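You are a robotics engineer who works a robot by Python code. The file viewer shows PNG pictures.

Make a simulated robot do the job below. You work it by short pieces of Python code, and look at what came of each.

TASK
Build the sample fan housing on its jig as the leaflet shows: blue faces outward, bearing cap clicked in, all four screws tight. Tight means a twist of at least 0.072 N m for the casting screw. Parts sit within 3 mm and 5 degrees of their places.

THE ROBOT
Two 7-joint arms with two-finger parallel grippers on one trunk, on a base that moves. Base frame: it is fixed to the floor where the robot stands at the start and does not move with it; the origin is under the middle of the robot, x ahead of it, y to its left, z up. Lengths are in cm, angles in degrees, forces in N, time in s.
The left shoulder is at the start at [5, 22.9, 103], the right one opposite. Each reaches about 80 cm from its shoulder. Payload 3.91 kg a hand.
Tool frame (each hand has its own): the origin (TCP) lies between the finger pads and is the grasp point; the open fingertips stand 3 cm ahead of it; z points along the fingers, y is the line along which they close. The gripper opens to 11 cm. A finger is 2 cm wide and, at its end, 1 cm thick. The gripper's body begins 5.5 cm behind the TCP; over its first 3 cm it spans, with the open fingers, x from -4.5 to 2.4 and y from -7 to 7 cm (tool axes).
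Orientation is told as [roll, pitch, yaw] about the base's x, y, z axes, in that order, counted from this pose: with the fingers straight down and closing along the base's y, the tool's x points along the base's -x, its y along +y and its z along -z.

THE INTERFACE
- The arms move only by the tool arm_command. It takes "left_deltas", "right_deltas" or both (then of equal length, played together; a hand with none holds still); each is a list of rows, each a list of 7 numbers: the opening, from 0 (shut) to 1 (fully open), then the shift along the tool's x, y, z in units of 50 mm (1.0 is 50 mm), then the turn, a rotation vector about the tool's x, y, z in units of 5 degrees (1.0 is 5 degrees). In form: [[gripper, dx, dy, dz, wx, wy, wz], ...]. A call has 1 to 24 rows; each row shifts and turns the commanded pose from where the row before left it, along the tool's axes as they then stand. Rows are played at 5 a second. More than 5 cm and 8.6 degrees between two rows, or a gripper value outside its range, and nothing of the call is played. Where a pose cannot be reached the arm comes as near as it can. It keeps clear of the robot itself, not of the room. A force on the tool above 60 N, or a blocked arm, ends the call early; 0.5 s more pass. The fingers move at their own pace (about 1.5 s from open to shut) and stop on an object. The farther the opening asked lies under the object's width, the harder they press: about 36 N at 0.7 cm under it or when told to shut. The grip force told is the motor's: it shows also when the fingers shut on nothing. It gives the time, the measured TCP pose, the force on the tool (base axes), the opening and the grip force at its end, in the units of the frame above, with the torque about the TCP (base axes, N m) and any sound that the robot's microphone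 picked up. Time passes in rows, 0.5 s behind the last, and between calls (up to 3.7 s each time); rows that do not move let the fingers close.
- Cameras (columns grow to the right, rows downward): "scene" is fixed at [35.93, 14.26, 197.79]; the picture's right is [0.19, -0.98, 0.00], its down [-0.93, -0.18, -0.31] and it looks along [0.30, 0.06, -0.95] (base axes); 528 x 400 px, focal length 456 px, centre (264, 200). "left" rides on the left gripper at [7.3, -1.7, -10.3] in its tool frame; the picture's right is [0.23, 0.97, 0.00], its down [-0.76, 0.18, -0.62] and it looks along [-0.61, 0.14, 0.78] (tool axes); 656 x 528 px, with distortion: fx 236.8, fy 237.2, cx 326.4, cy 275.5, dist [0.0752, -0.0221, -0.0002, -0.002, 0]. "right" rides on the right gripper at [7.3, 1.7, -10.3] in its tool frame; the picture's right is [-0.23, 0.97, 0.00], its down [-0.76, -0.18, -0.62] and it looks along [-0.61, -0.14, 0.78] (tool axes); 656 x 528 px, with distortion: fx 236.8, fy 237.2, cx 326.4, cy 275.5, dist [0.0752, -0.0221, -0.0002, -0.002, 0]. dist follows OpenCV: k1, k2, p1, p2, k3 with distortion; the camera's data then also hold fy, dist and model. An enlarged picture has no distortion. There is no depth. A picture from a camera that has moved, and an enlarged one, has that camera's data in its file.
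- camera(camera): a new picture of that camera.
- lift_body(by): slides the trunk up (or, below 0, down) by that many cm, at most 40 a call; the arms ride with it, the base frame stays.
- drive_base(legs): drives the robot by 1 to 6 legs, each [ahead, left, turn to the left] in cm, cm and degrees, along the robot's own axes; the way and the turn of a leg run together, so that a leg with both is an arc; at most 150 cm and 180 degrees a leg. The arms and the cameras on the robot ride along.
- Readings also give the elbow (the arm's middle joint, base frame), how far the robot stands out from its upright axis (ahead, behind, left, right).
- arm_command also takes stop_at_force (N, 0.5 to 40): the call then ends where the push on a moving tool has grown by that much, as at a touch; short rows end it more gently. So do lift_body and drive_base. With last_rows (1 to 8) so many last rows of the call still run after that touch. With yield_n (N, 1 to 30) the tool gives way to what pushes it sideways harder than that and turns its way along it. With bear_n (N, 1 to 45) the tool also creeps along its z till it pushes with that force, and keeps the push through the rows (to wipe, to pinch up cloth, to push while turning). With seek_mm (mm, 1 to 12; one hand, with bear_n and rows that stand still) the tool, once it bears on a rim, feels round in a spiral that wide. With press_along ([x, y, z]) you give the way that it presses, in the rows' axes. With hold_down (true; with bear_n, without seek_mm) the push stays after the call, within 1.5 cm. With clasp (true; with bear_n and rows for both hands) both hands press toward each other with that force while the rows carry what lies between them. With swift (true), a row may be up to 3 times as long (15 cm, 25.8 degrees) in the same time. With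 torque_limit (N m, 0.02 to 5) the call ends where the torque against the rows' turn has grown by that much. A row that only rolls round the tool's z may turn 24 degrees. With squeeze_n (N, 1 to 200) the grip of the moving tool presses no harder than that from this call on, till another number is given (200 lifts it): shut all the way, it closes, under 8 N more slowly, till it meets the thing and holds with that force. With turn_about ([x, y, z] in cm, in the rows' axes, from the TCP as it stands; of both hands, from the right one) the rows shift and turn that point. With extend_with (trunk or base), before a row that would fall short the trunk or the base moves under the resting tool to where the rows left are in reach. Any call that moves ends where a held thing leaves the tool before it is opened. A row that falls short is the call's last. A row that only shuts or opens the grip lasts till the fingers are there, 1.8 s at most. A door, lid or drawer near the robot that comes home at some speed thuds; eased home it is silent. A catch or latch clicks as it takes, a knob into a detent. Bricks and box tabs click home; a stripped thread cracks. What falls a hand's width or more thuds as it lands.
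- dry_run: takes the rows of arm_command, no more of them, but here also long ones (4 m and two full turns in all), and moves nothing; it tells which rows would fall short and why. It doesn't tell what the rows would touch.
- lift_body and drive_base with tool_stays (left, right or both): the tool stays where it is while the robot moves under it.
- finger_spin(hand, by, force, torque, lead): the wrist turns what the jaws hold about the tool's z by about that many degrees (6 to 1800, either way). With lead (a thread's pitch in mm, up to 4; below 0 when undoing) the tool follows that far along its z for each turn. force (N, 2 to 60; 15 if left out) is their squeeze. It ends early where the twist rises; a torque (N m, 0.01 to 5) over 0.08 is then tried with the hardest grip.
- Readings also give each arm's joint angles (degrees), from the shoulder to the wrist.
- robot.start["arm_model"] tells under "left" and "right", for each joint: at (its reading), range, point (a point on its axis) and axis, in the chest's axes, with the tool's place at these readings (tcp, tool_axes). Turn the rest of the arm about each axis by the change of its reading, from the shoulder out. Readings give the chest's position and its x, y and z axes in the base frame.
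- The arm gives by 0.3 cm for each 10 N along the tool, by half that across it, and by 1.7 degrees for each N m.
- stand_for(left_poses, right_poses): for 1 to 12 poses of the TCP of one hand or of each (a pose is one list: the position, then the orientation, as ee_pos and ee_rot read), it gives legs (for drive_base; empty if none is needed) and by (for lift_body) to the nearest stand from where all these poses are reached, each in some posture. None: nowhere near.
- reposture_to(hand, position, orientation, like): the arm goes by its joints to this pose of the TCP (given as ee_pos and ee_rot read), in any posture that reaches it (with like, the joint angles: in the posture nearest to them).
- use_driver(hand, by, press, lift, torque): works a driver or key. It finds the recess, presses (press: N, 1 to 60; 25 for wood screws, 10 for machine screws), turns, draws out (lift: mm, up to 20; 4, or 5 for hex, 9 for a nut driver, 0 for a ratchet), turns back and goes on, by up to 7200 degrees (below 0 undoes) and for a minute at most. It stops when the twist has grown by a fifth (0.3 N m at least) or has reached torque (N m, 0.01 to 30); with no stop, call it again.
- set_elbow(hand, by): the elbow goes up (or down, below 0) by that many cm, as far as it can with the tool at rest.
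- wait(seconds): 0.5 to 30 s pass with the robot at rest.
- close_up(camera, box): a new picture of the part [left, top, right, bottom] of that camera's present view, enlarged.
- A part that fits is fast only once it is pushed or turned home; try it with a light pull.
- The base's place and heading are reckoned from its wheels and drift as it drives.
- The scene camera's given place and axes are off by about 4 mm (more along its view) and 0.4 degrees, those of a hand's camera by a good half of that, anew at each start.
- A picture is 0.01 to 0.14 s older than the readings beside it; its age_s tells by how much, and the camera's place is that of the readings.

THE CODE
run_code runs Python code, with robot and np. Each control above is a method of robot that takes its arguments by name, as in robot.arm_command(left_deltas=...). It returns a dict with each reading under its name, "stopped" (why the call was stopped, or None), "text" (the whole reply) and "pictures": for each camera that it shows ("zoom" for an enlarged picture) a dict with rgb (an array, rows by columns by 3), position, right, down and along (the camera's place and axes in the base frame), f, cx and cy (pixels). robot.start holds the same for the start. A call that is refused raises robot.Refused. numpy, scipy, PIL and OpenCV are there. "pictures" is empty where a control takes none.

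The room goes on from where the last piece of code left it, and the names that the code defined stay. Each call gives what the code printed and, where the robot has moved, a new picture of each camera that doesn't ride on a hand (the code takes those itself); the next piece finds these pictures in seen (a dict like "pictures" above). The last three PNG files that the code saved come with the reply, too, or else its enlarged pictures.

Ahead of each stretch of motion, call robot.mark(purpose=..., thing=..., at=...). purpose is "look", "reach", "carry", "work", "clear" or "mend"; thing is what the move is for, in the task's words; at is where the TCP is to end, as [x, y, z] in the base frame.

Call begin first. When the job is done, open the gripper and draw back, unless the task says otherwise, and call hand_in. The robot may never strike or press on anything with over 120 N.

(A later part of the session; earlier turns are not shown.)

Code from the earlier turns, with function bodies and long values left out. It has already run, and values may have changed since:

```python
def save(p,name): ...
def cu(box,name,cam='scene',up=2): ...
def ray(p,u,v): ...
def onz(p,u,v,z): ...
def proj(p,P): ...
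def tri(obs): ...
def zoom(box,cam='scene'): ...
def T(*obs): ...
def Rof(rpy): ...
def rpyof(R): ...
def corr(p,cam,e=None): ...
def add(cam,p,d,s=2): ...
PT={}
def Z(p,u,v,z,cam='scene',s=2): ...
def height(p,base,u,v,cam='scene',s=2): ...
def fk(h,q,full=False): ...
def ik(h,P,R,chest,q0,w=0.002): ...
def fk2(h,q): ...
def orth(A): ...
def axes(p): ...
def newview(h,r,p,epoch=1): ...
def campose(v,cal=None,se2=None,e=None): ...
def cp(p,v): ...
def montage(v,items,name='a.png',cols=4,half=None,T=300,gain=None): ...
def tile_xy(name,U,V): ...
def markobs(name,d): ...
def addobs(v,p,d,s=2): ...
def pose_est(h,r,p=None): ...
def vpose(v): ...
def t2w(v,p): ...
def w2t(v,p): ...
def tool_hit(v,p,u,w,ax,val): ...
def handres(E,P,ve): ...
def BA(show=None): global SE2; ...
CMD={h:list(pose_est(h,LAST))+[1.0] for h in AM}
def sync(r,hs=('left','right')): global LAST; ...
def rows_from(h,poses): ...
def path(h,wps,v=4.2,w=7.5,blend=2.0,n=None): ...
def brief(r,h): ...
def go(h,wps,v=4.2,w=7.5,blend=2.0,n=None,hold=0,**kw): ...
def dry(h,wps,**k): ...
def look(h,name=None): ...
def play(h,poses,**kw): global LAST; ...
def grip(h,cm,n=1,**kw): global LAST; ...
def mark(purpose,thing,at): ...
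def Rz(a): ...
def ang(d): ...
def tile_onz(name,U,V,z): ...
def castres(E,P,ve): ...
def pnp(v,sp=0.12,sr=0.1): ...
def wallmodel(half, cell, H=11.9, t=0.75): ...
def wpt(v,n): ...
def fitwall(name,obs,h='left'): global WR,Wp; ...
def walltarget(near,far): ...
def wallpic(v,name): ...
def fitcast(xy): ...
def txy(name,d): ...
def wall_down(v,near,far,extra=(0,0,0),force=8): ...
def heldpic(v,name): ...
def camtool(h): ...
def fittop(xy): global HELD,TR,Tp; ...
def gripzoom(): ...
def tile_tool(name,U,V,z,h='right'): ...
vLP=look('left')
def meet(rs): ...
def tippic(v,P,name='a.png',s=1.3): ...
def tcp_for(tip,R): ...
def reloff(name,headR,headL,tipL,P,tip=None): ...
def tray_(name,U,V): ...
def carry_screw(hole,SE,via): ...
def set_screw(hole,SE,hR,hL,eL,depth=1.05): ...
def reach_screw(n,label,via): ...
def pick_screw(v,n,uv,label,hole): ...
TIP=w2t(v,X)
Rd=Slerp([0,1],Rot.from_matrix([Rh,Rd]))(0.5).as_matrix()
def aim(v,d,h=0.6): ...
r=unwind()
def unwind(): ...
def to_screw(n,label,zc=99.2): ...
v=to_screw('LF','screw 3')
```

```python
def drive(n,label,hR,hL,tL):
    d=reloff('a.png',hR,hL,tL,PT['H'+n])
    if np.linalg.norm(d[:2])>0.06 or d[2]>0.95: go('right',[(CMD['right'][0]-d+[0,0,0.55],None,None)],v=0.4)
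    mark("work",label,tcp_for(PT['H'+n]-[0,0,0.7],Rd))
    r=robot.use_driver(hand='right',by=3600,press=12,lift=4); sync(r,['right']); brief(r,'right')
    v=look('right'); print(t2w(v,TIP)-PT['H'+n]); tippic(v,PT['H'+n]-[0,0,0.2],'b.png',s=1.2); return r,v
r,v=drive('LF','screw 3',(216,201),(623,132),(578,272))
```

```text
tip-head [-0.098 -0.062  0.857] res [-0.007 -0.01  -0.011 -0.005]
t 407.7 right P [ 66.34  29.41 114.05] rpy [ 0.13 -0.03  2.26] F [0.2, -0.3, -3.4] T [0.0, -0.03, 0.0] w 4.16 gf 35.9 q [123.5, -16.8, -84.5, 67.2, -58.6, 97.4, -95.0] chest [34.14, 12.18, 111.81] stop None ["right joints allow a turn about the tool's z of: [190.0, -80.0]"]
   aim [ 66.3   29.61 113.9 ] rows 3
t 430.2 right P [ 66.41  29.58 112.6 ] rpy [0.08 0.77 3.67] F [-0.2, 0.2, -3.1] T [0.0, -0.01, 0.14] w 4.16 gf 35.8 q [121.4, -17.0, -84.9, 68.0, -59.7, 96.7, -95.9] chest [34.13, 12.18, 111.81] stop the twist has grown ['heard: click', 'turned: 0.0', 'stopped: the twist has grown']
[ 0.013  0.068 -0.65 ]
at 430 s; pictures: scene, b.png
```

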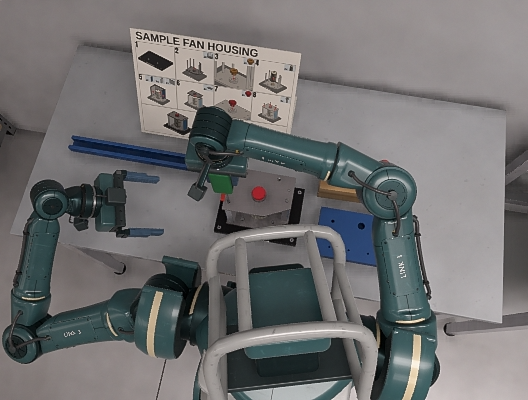

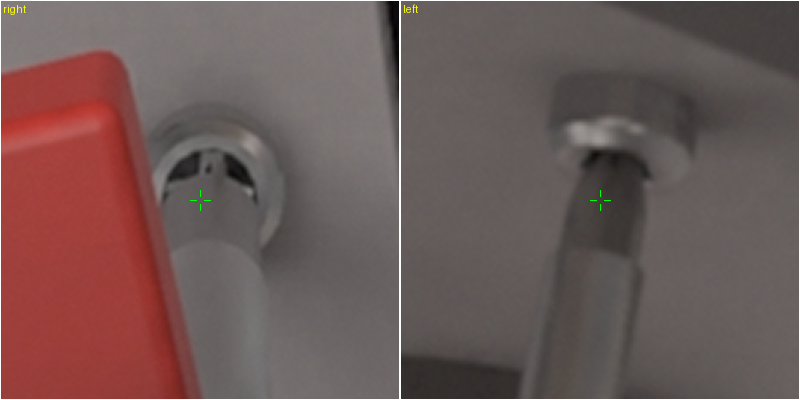

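```python
mark("clear","screw 3",CMD['right'][0]+[0,0,1.0])
r=unwind()
if not r['stopped'] and r['right_force'][2]>-6: v=to_screw('BL','screw 2',zc=98.2)
```

```text
t 431.5 right P [ 66.54  29.53 113.75] rpy [0.12 0.69 3.91] F [0.5, 0.7, -3.8] T [-0.04, -0.02, -0.01] w 4.16 gf 35.8 q [122.3, -17.2, -84.0, 66.3, -59.3, 98.1, -97.0] chest [34.13, 12.18, 111.81] stop None ["right joints allow a turn about the tool's z of: [200.0, -80.0]"]
   aim [ 66.41  29.58 113.6 ] rows 4
t 433.4 right P [ 74.    26.9  115.07] rpy [-0.01  0.3   2.14] F [-0.5, -0.3, -3.4] T [-0.01, 0.03, -0.03] w 4.16 gf 35.9 q [120.3, -16.0, -86.3, 54.2, -62.8, 102.6, -108.5] chest [34.14, 12.18, 111.81] stop None ["right joints allow a turn about the tool's z of: [220.0, -60.0]"]
   aim [ 73.99  26.79 115.08] rows 8
t 434.4 right P [ 73.91  26.86 114.25] rpy [-0.01  0.19  2.14] F [0.9, 0.3, -3.7] T [-0.03, 0.0, -0.02] w 4.16 gf 36.3 q [119.6, -15.4, -86.6, 56.1, -63.2, 101.6, -107.6] chest [34.14, 12.18, 111.81] stop None ["right joints allow a turn about the tool's z of: [230.0, -60.0]"]
   aim [ 73.98  26.75 114.18] rows 4
[-0.12   0.053  0.97 ]
at 434 s; pictures: scene, a.png
```

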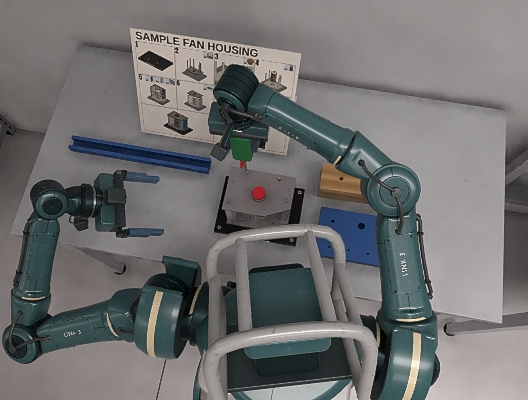

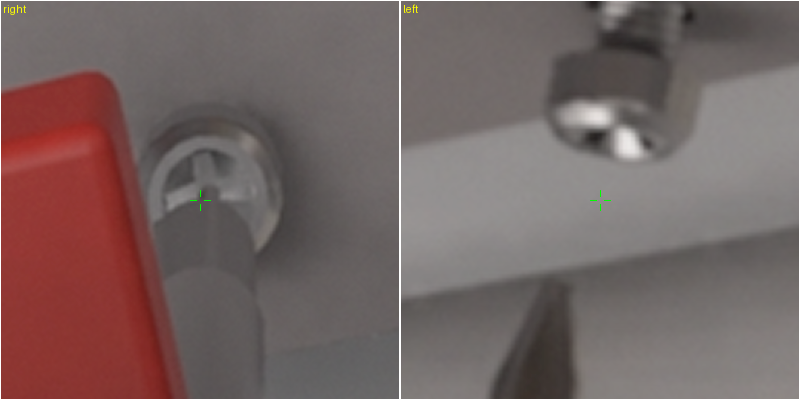

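```python
r,v=drive('BL','screw 2',(209,197),(614,136),(556,282))
if 'click' in r['text'] and (t2w(v,TIP)-PT['HBL'])[2]<-0.5:
    mark("clear","screw 2",CMD['right'][0]+[0,0,1.0])
    r=unwind()
    if not r['stopped'] and r['right_force'][2]>-6: v=to_screw('RF','screw 1')
```

```text
tip-head [-0.211  0.015  0.942] res [0.001 0.001 0.001 0.001]
t 435.2 right P [ 74.17  26.72 113.79] rpy [-0.    0.28  2.15] F [0.2, -1.1, -3.0] T [0.01, 0.01, -0.02] w 4.16 gf 36.0 q [119.0, -15.1, -87.0, 56.5, -63.5, 101.1, -107.8] chest [34.14, 12.18, 111.81] stop None ["right joints allow a turn about the tool's z of: [230.0, -60.0]"]
   aim [ 74.19  26.74 113.79] rows 3
t 459.6 right P [ 74.19  26.76 112.62] rpy [0.12 0.59 3.62] F [-0.2, 1.0, -5.5] T [0.02, -0.09, 0.13] w 4.16 gf 35.3 q [117.5, -14.7, -87.0, 58.0, -64.4, 100.2, -108.4] chest [34.16, 12.19, 111.81] stop the twist has grown ['heard: click', 'turned: 0.0', 'stopped: the twist has grown']
[ 0.028  0.03  -0.651]
t 460.8 right P [ 74.18  26.84 113.75] rpy [0.22 0.68 4.11] F [0.1, 0.2, -3.7] T [-0.01, 0.01, -0.03] w 4.16 gf 35.7 q [118.4, -15.3, -86.3, 56.0, -64.0, 101.5, -109.7] chest [34.13, 12.19, 111.82] stop None ["right joints allow a turn about the tool's z of: [240.0, -60.0]"]
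   aim [ 74.19  26.76 113.62] rows 4
t 463.3 right P [ 69.07  15.98 115.09] rpy [-0.09  0.29  2.2 ] F [0.4, -0.1, -3.0] T [0.0, 0.0, 0.0] w 4.16 gf 36.0 q [120.4, 7.6, -82.8, 89.5, -59.2, 100.4, -96.0] chest [34.14, 12.18, 111.82] stop None ["right joints allow a turn about the tool's z of: [310.0, -80.0]"]
   aim [ 68.97  15.95 115.1 ] rows 10
t 464.4 right P [ 68.89  15.99 114.21] rpy [-0.2  0.3  2.2] F [0.6, -0.4, -4.1] T [-0.02, 0.0, -0.01] w 4.16 gf 36.1 q [119.7, 7.8, -83.2, 91.0, -59.7, 99.5, -95.2] chest [34.13, 12.18, 111.82] stop None ["right joints allow a turn about the tool's z of: [310.0, -80.0]"]
   aim [ 68.92  15.94 114.21] rows 4
[-0.12  -0.011  0.902]
at 464 s; pictures: scene, b.png, a.png
```

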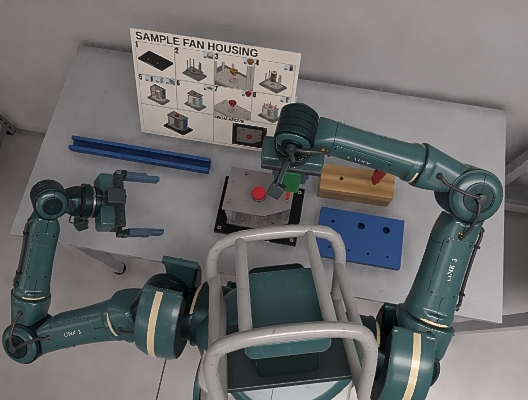

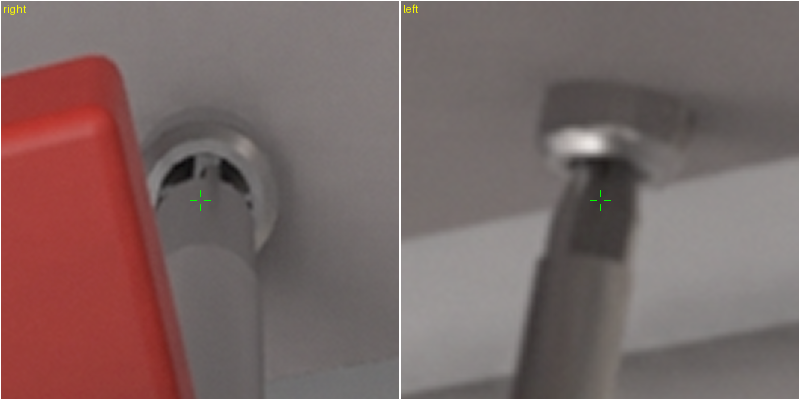

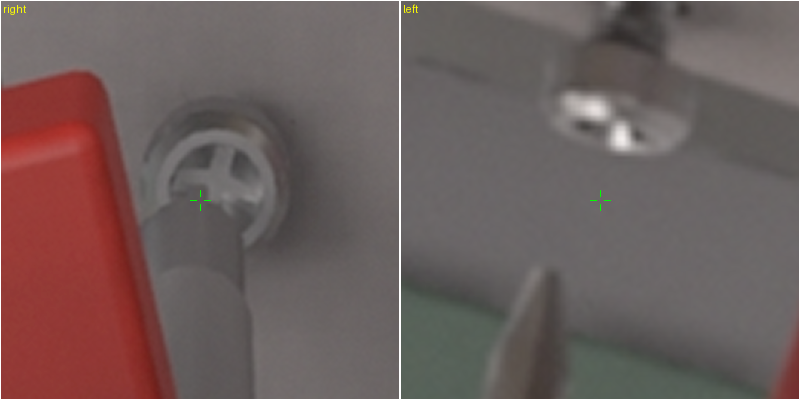

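```python
r,v=drive('RF','screw 1',(216,190),(616,130),(546,268))
if 'click' in r['text'] and (t2w(v,TIP)-PT['HRF'])[2]<-0.5:
    mark("clear","screw 1",CMD['right'][0]+[0,0,1.0])
    r=unwind()
montage(vLP,[(n,PT['H'+n]-[0,0,0.5],1.2) for n in ['LF','BL','BR','RF']],'c.png',gain=0.8)
```

```text
tip-head [-0.205 -0.106  0.889] res [0.013 0.022 0.025 0.011]
t 465.2 right P [ 69.12  16.07 113.9 ] rpy [-0.19  0.28  2.2 ] F [0.7, 0.4, -2.4] T [0.02, -0.01, 0.01] w 4.16 gf 35.4 q [119.3, 7.7, -83.5, 90.9, -60.2, 99.2, -95.4] chest [34.14, 12.17, 111.82] stop None ["right joints allow a turn about the tool's z of: [310.0, -80.0]"]
   aim [ 69.13  16.05 113.87] rows 3
t 487.2 right P [ 69.16  16.07 112.61] rpy [-0.14  0.95  3.73] F [-0.7, 0.3, -6.4] T [0.02, 0.04, 0.17] w 4.16 gf 35.7 q [117.4, 7.8, -83.5, 91.9, -61.4, 98.8, -96.4] chest [34.15, 12.18, 111.81] stop the twist has grown ['heard: click', 'turned: 0.0', 'stopped: the twist has grown']
[-0.046  0.074 -0.677]
t 488.5 right P [ 69.1   16.08 113.81] rpy [-0.03  0.9   4.18] F [-1.2, -0.2, -3.7] T [-0.02, -0.02, 0.01] w 4.16 gf 36.0 q [118.2, 7.5, -82.5, 90.5, -60.6, 100.1, -97.1] chest [34.13, 12.18, 111.82] stop None ["right joints allow a turn about the tool's z of: [320.0, -80.0]"]
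   aim [ 69.16  16.07 113.61] rows 4
at 489 s; pictures: scene, b.png, c.png
```

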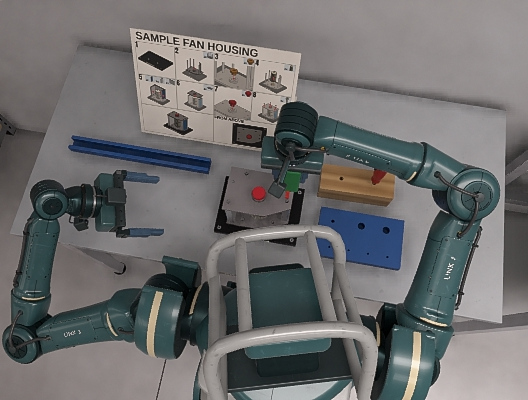

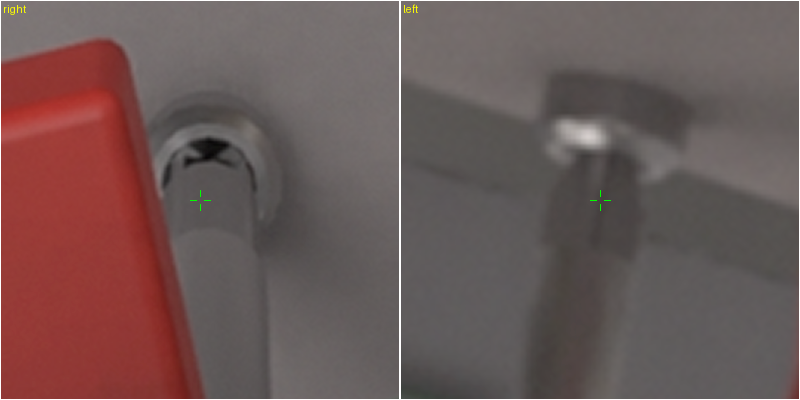

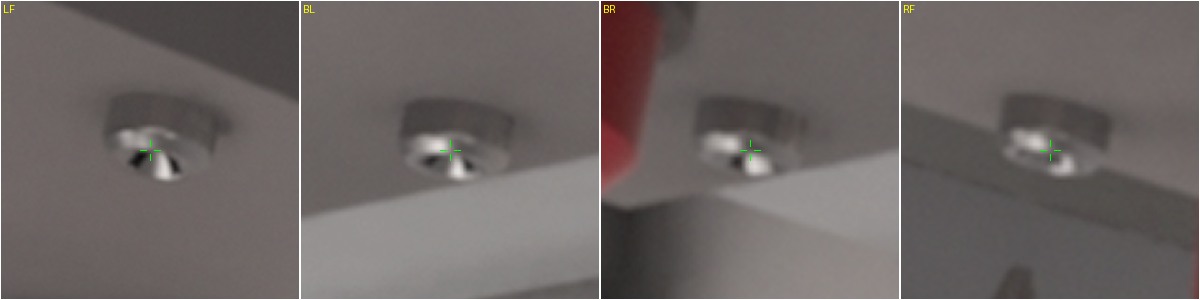

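```python
hole=np.array([80.53,3.25,86.8]); Ph=tcp_for(hole,Rd); Ph[2]=80.58+TIP[2]; P0=CMD['right'][0]
mark("carry","electric driver",Ph)
r=go('right',[(P0+[0.3,-0.8,1.8],Rd,None),([75,8.5,114.5],Rd,None),(Ph+[-0.3,0.2,11],Rd,None),(Ph+[0,0,8.6],Rd,None)],v=2.8,blend=0.8)
P,R=pose_est('right',r)
r=go('right',[(CMD['right'][0]+(Ph+[0,0,7.3]-P)*[.5,.5,1],Rd,None)],v=0.8)
v=look('right'); print(t2w(v,TIP)-hole)
montage(v,[('hole',hole,1.5),('tip',t2w(v,TIP),1.5),'mdrv'],'a.png',cols=3,T=400,gain=0.8)
```

```text
t 491.1 right P [ 80.67   3.04 106.4 ] rpy [-0.    0.09  2.01] F [0.5, 0.7, -3.7] T [-0.02, 0.0, 0.03] w 4.16 gf 35.7 q [110.2, 25.8, -92.8, 89.4, -71.8, 96.2, -118.4] chest [33.98, 12.06, 111.71] stop None ["right joints allow a turn about the tool's z of: [310.0, -50.0]"]
   aim [ 80.44   3.23 106.49] rows 11
t 492.2 right P [ 80.34   3.11 105.25] rpy [-0.    0.2   1.99] F [-0.7, -0.6, -3.2] T [0.0, 0.02, 0.01] w 4.16 gf 36.1 q [109.2, 26.2, -93.2, 91.0, -72.5, 95.1, -117.4] chest [33.98, 12.06, 111.71] stop None ["right joints allow a turn about the tool's z of: [310.0, -50.0]"]
   aim [ 80.32   3.33 105.28] rows 4
[-0.102 -0.109  1.148]
at 492 s; pictures: scene, a.png
```

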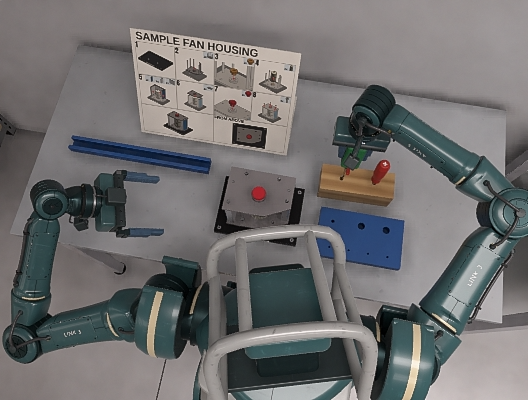

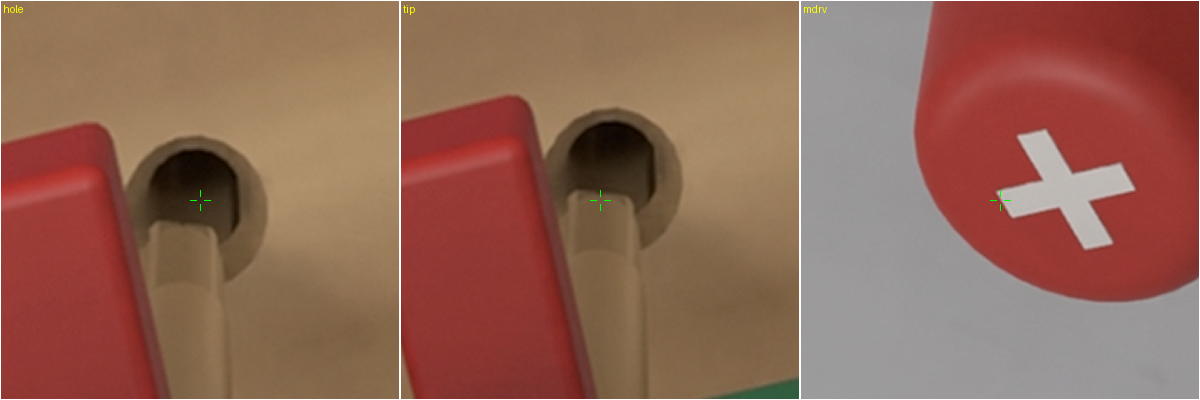

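```python
hole=tile_onz('a.png',195,212,86.8); d=hole-t2w(v,TIP); print(hole,d)
P0,Rc=CMD['right'][:2]; Pe=P0+[d[0]*0.9,d[1],d[2]-(86.8-80.58)]
r=play('right',[(Pe+[0,0,z],Rc,0) for z in [7.1,6.7,6.2,5.5,4.5,3.5,2.5,1.5,0.7,0.3,0.1,0.0]],stop_at_force=4)
P,R=pose_est('right',r)
if P[2]<98.3:
    end=np.array([67,-12,111.])
    mark("clear","electric driver",end)
    r=grip('right',6.2); sync(r,['right']); P0=CMD['right'][0]
    r=go('right',[(P0+[0,0,11],None,6.4),(end,[0,0,0],11)],v=3.2,blend=1.0)
    SZ=cu([205,150,315,245],'a.png'); LZ=cu([270,10,470,260],'b.png','left',up=1); SZ2=cu([312,138,402,210],'c.png',up=1)
```

```text
[80.606  3.197 86.8  ] [ 0.179  0.056 -1.148]
t 495.9 right P [80.54  3.25 97.94] rpy [0.02 0.14 2.01] F [0.5, 0.3, -2.3] T [0.01, -0.01, 0.04] w 4.16 gf 36.3 q [102.9, 27.1, -97.7, 94.7, -78.5, 87.4, -116.0] chest [34.2, 12.19, 111.78] stop None ["right joints allow a turn about the tool's z of: [310.0, -50.0]"]
   aim [80.48  3.39 97.91] rows 12
t 496.4 right P [80.57  3.28 97.93] rpy [0.02 0.13 1.98] F [1.4, -0.5, 0.3] T [0.04, -0.01, -0.01] w 6.16 gf 0.1 q [102.9, 27.0, -97.7, 94.6, -78.5, 87.4, -115.9] chest [34.18, 12.18, 111.79] stop None ["right joints allow a turn about the tool's z of: [310.0, -50.0]"]
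t 499.5 right P [ 66.92 -11.86 110.96] rpy [-0.02  0.04  0.28] F [0.3, 0.7, 0.1] T [0.01, 0.0, 0.0] w 10.89 gf 0.0 q [119.8, 60.5, -86.4, 121.2, -61.1, 106.9, -115.2] chest [34.19, 12.19, 111.77] stop None ["right joints allow a turn about the tool's z of: [300.0, -60.0]"]
   aim [ 67. -12. 111.] rows 13
at 499 s; pictures: scene, a.png, b.png, c.png
```

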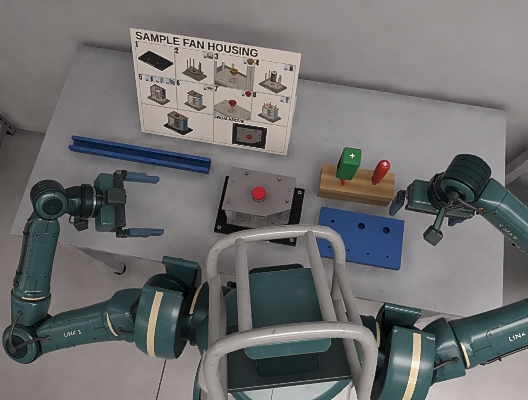

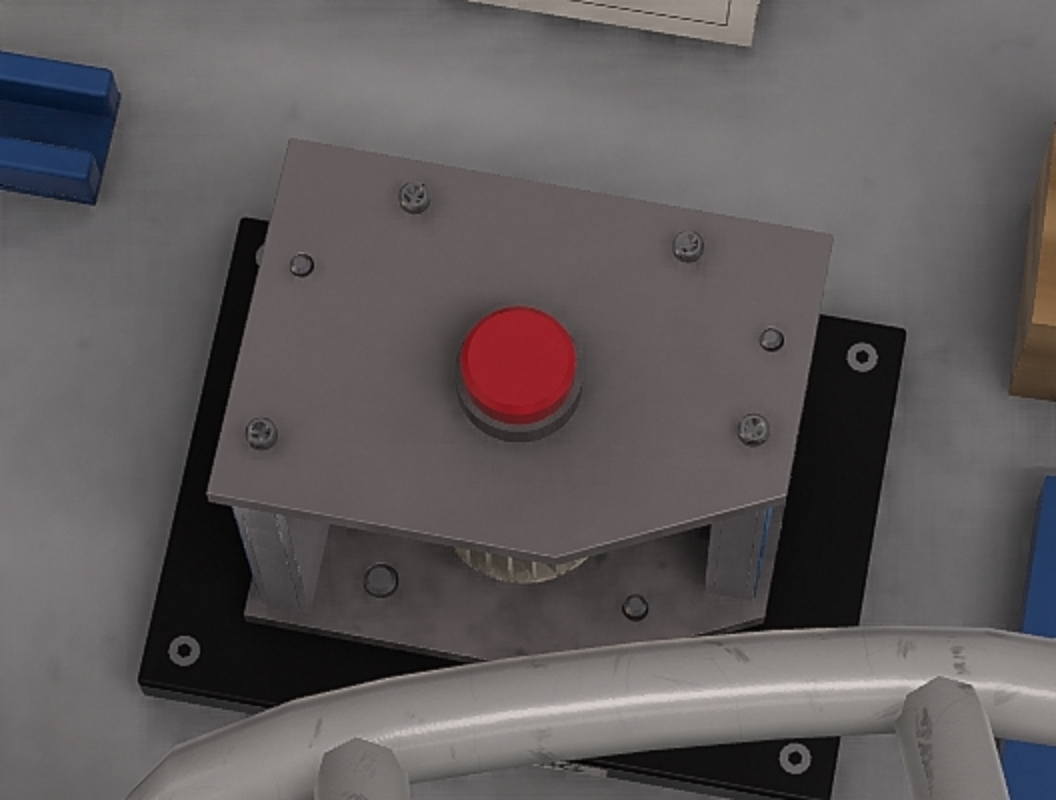

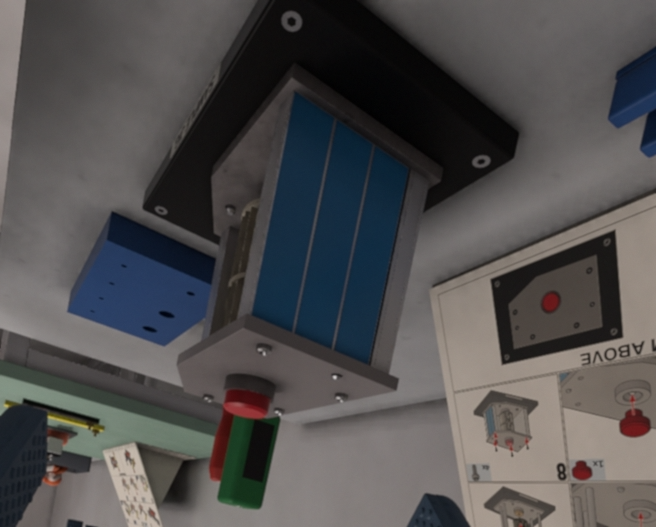

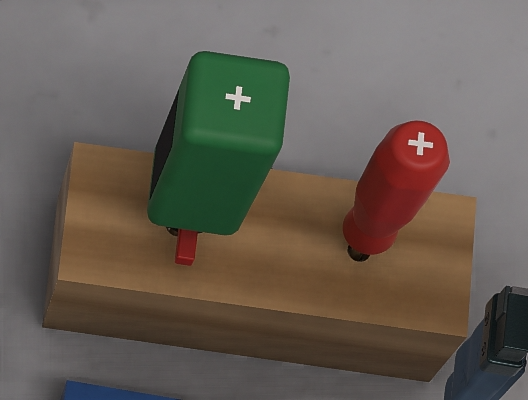

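```python
q=cp(SZ,0)
for n,uv in dict(LF=(260,431),BL=(414,194),BR=(688,243),RF=(754,427)).items():
    print(n,(onz(q,uv[0]/2,uv[1]/2,PT['J'+n][2]+1.19)-PT['J'+n])[:2])
print('cap',(onz(q,519/2,360/2,97.27)-PT['Jboss'])[:2])
c=PT['Jboss']+Rz(0.65)@np.array([-4.8,7.9,-1.4])
montage(vLP,[('base corner',c,2.0),('back corner',PT['Jboss']+Rz(0.65)@np.array([6.1,7.9,-1.4]),2.0),('cap',PT['Tboss']+[0,0,0.3],3)],'a.png',cols=3,T=400,gain=0.7)
```

```text
LF [0.018 0.046]
BL [ 0.015 -0.035]
BR [-0.052 -0.03 ]
RF [-0.065 -0.001]
cap [-0.06 -0.07]
at 499 s; pictures: a.png
```

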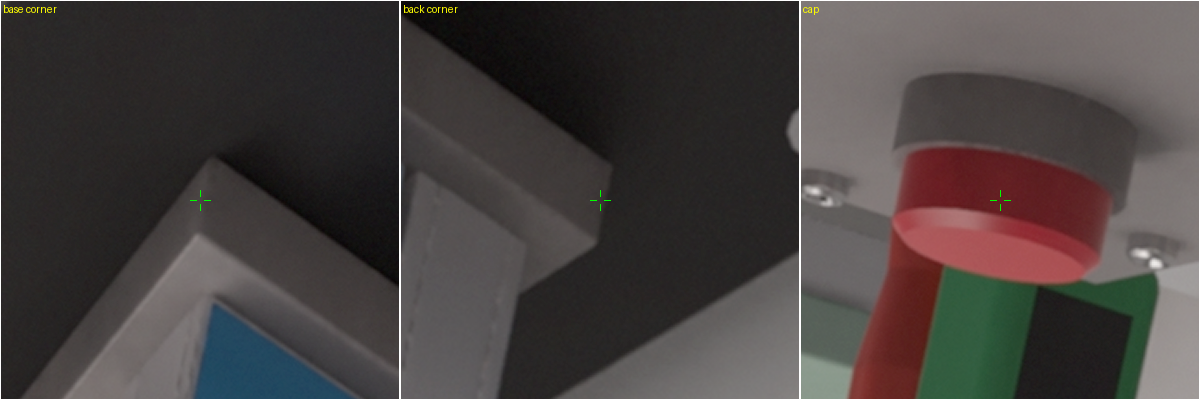

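Request:
hand_in()

```text
Handed in.
```

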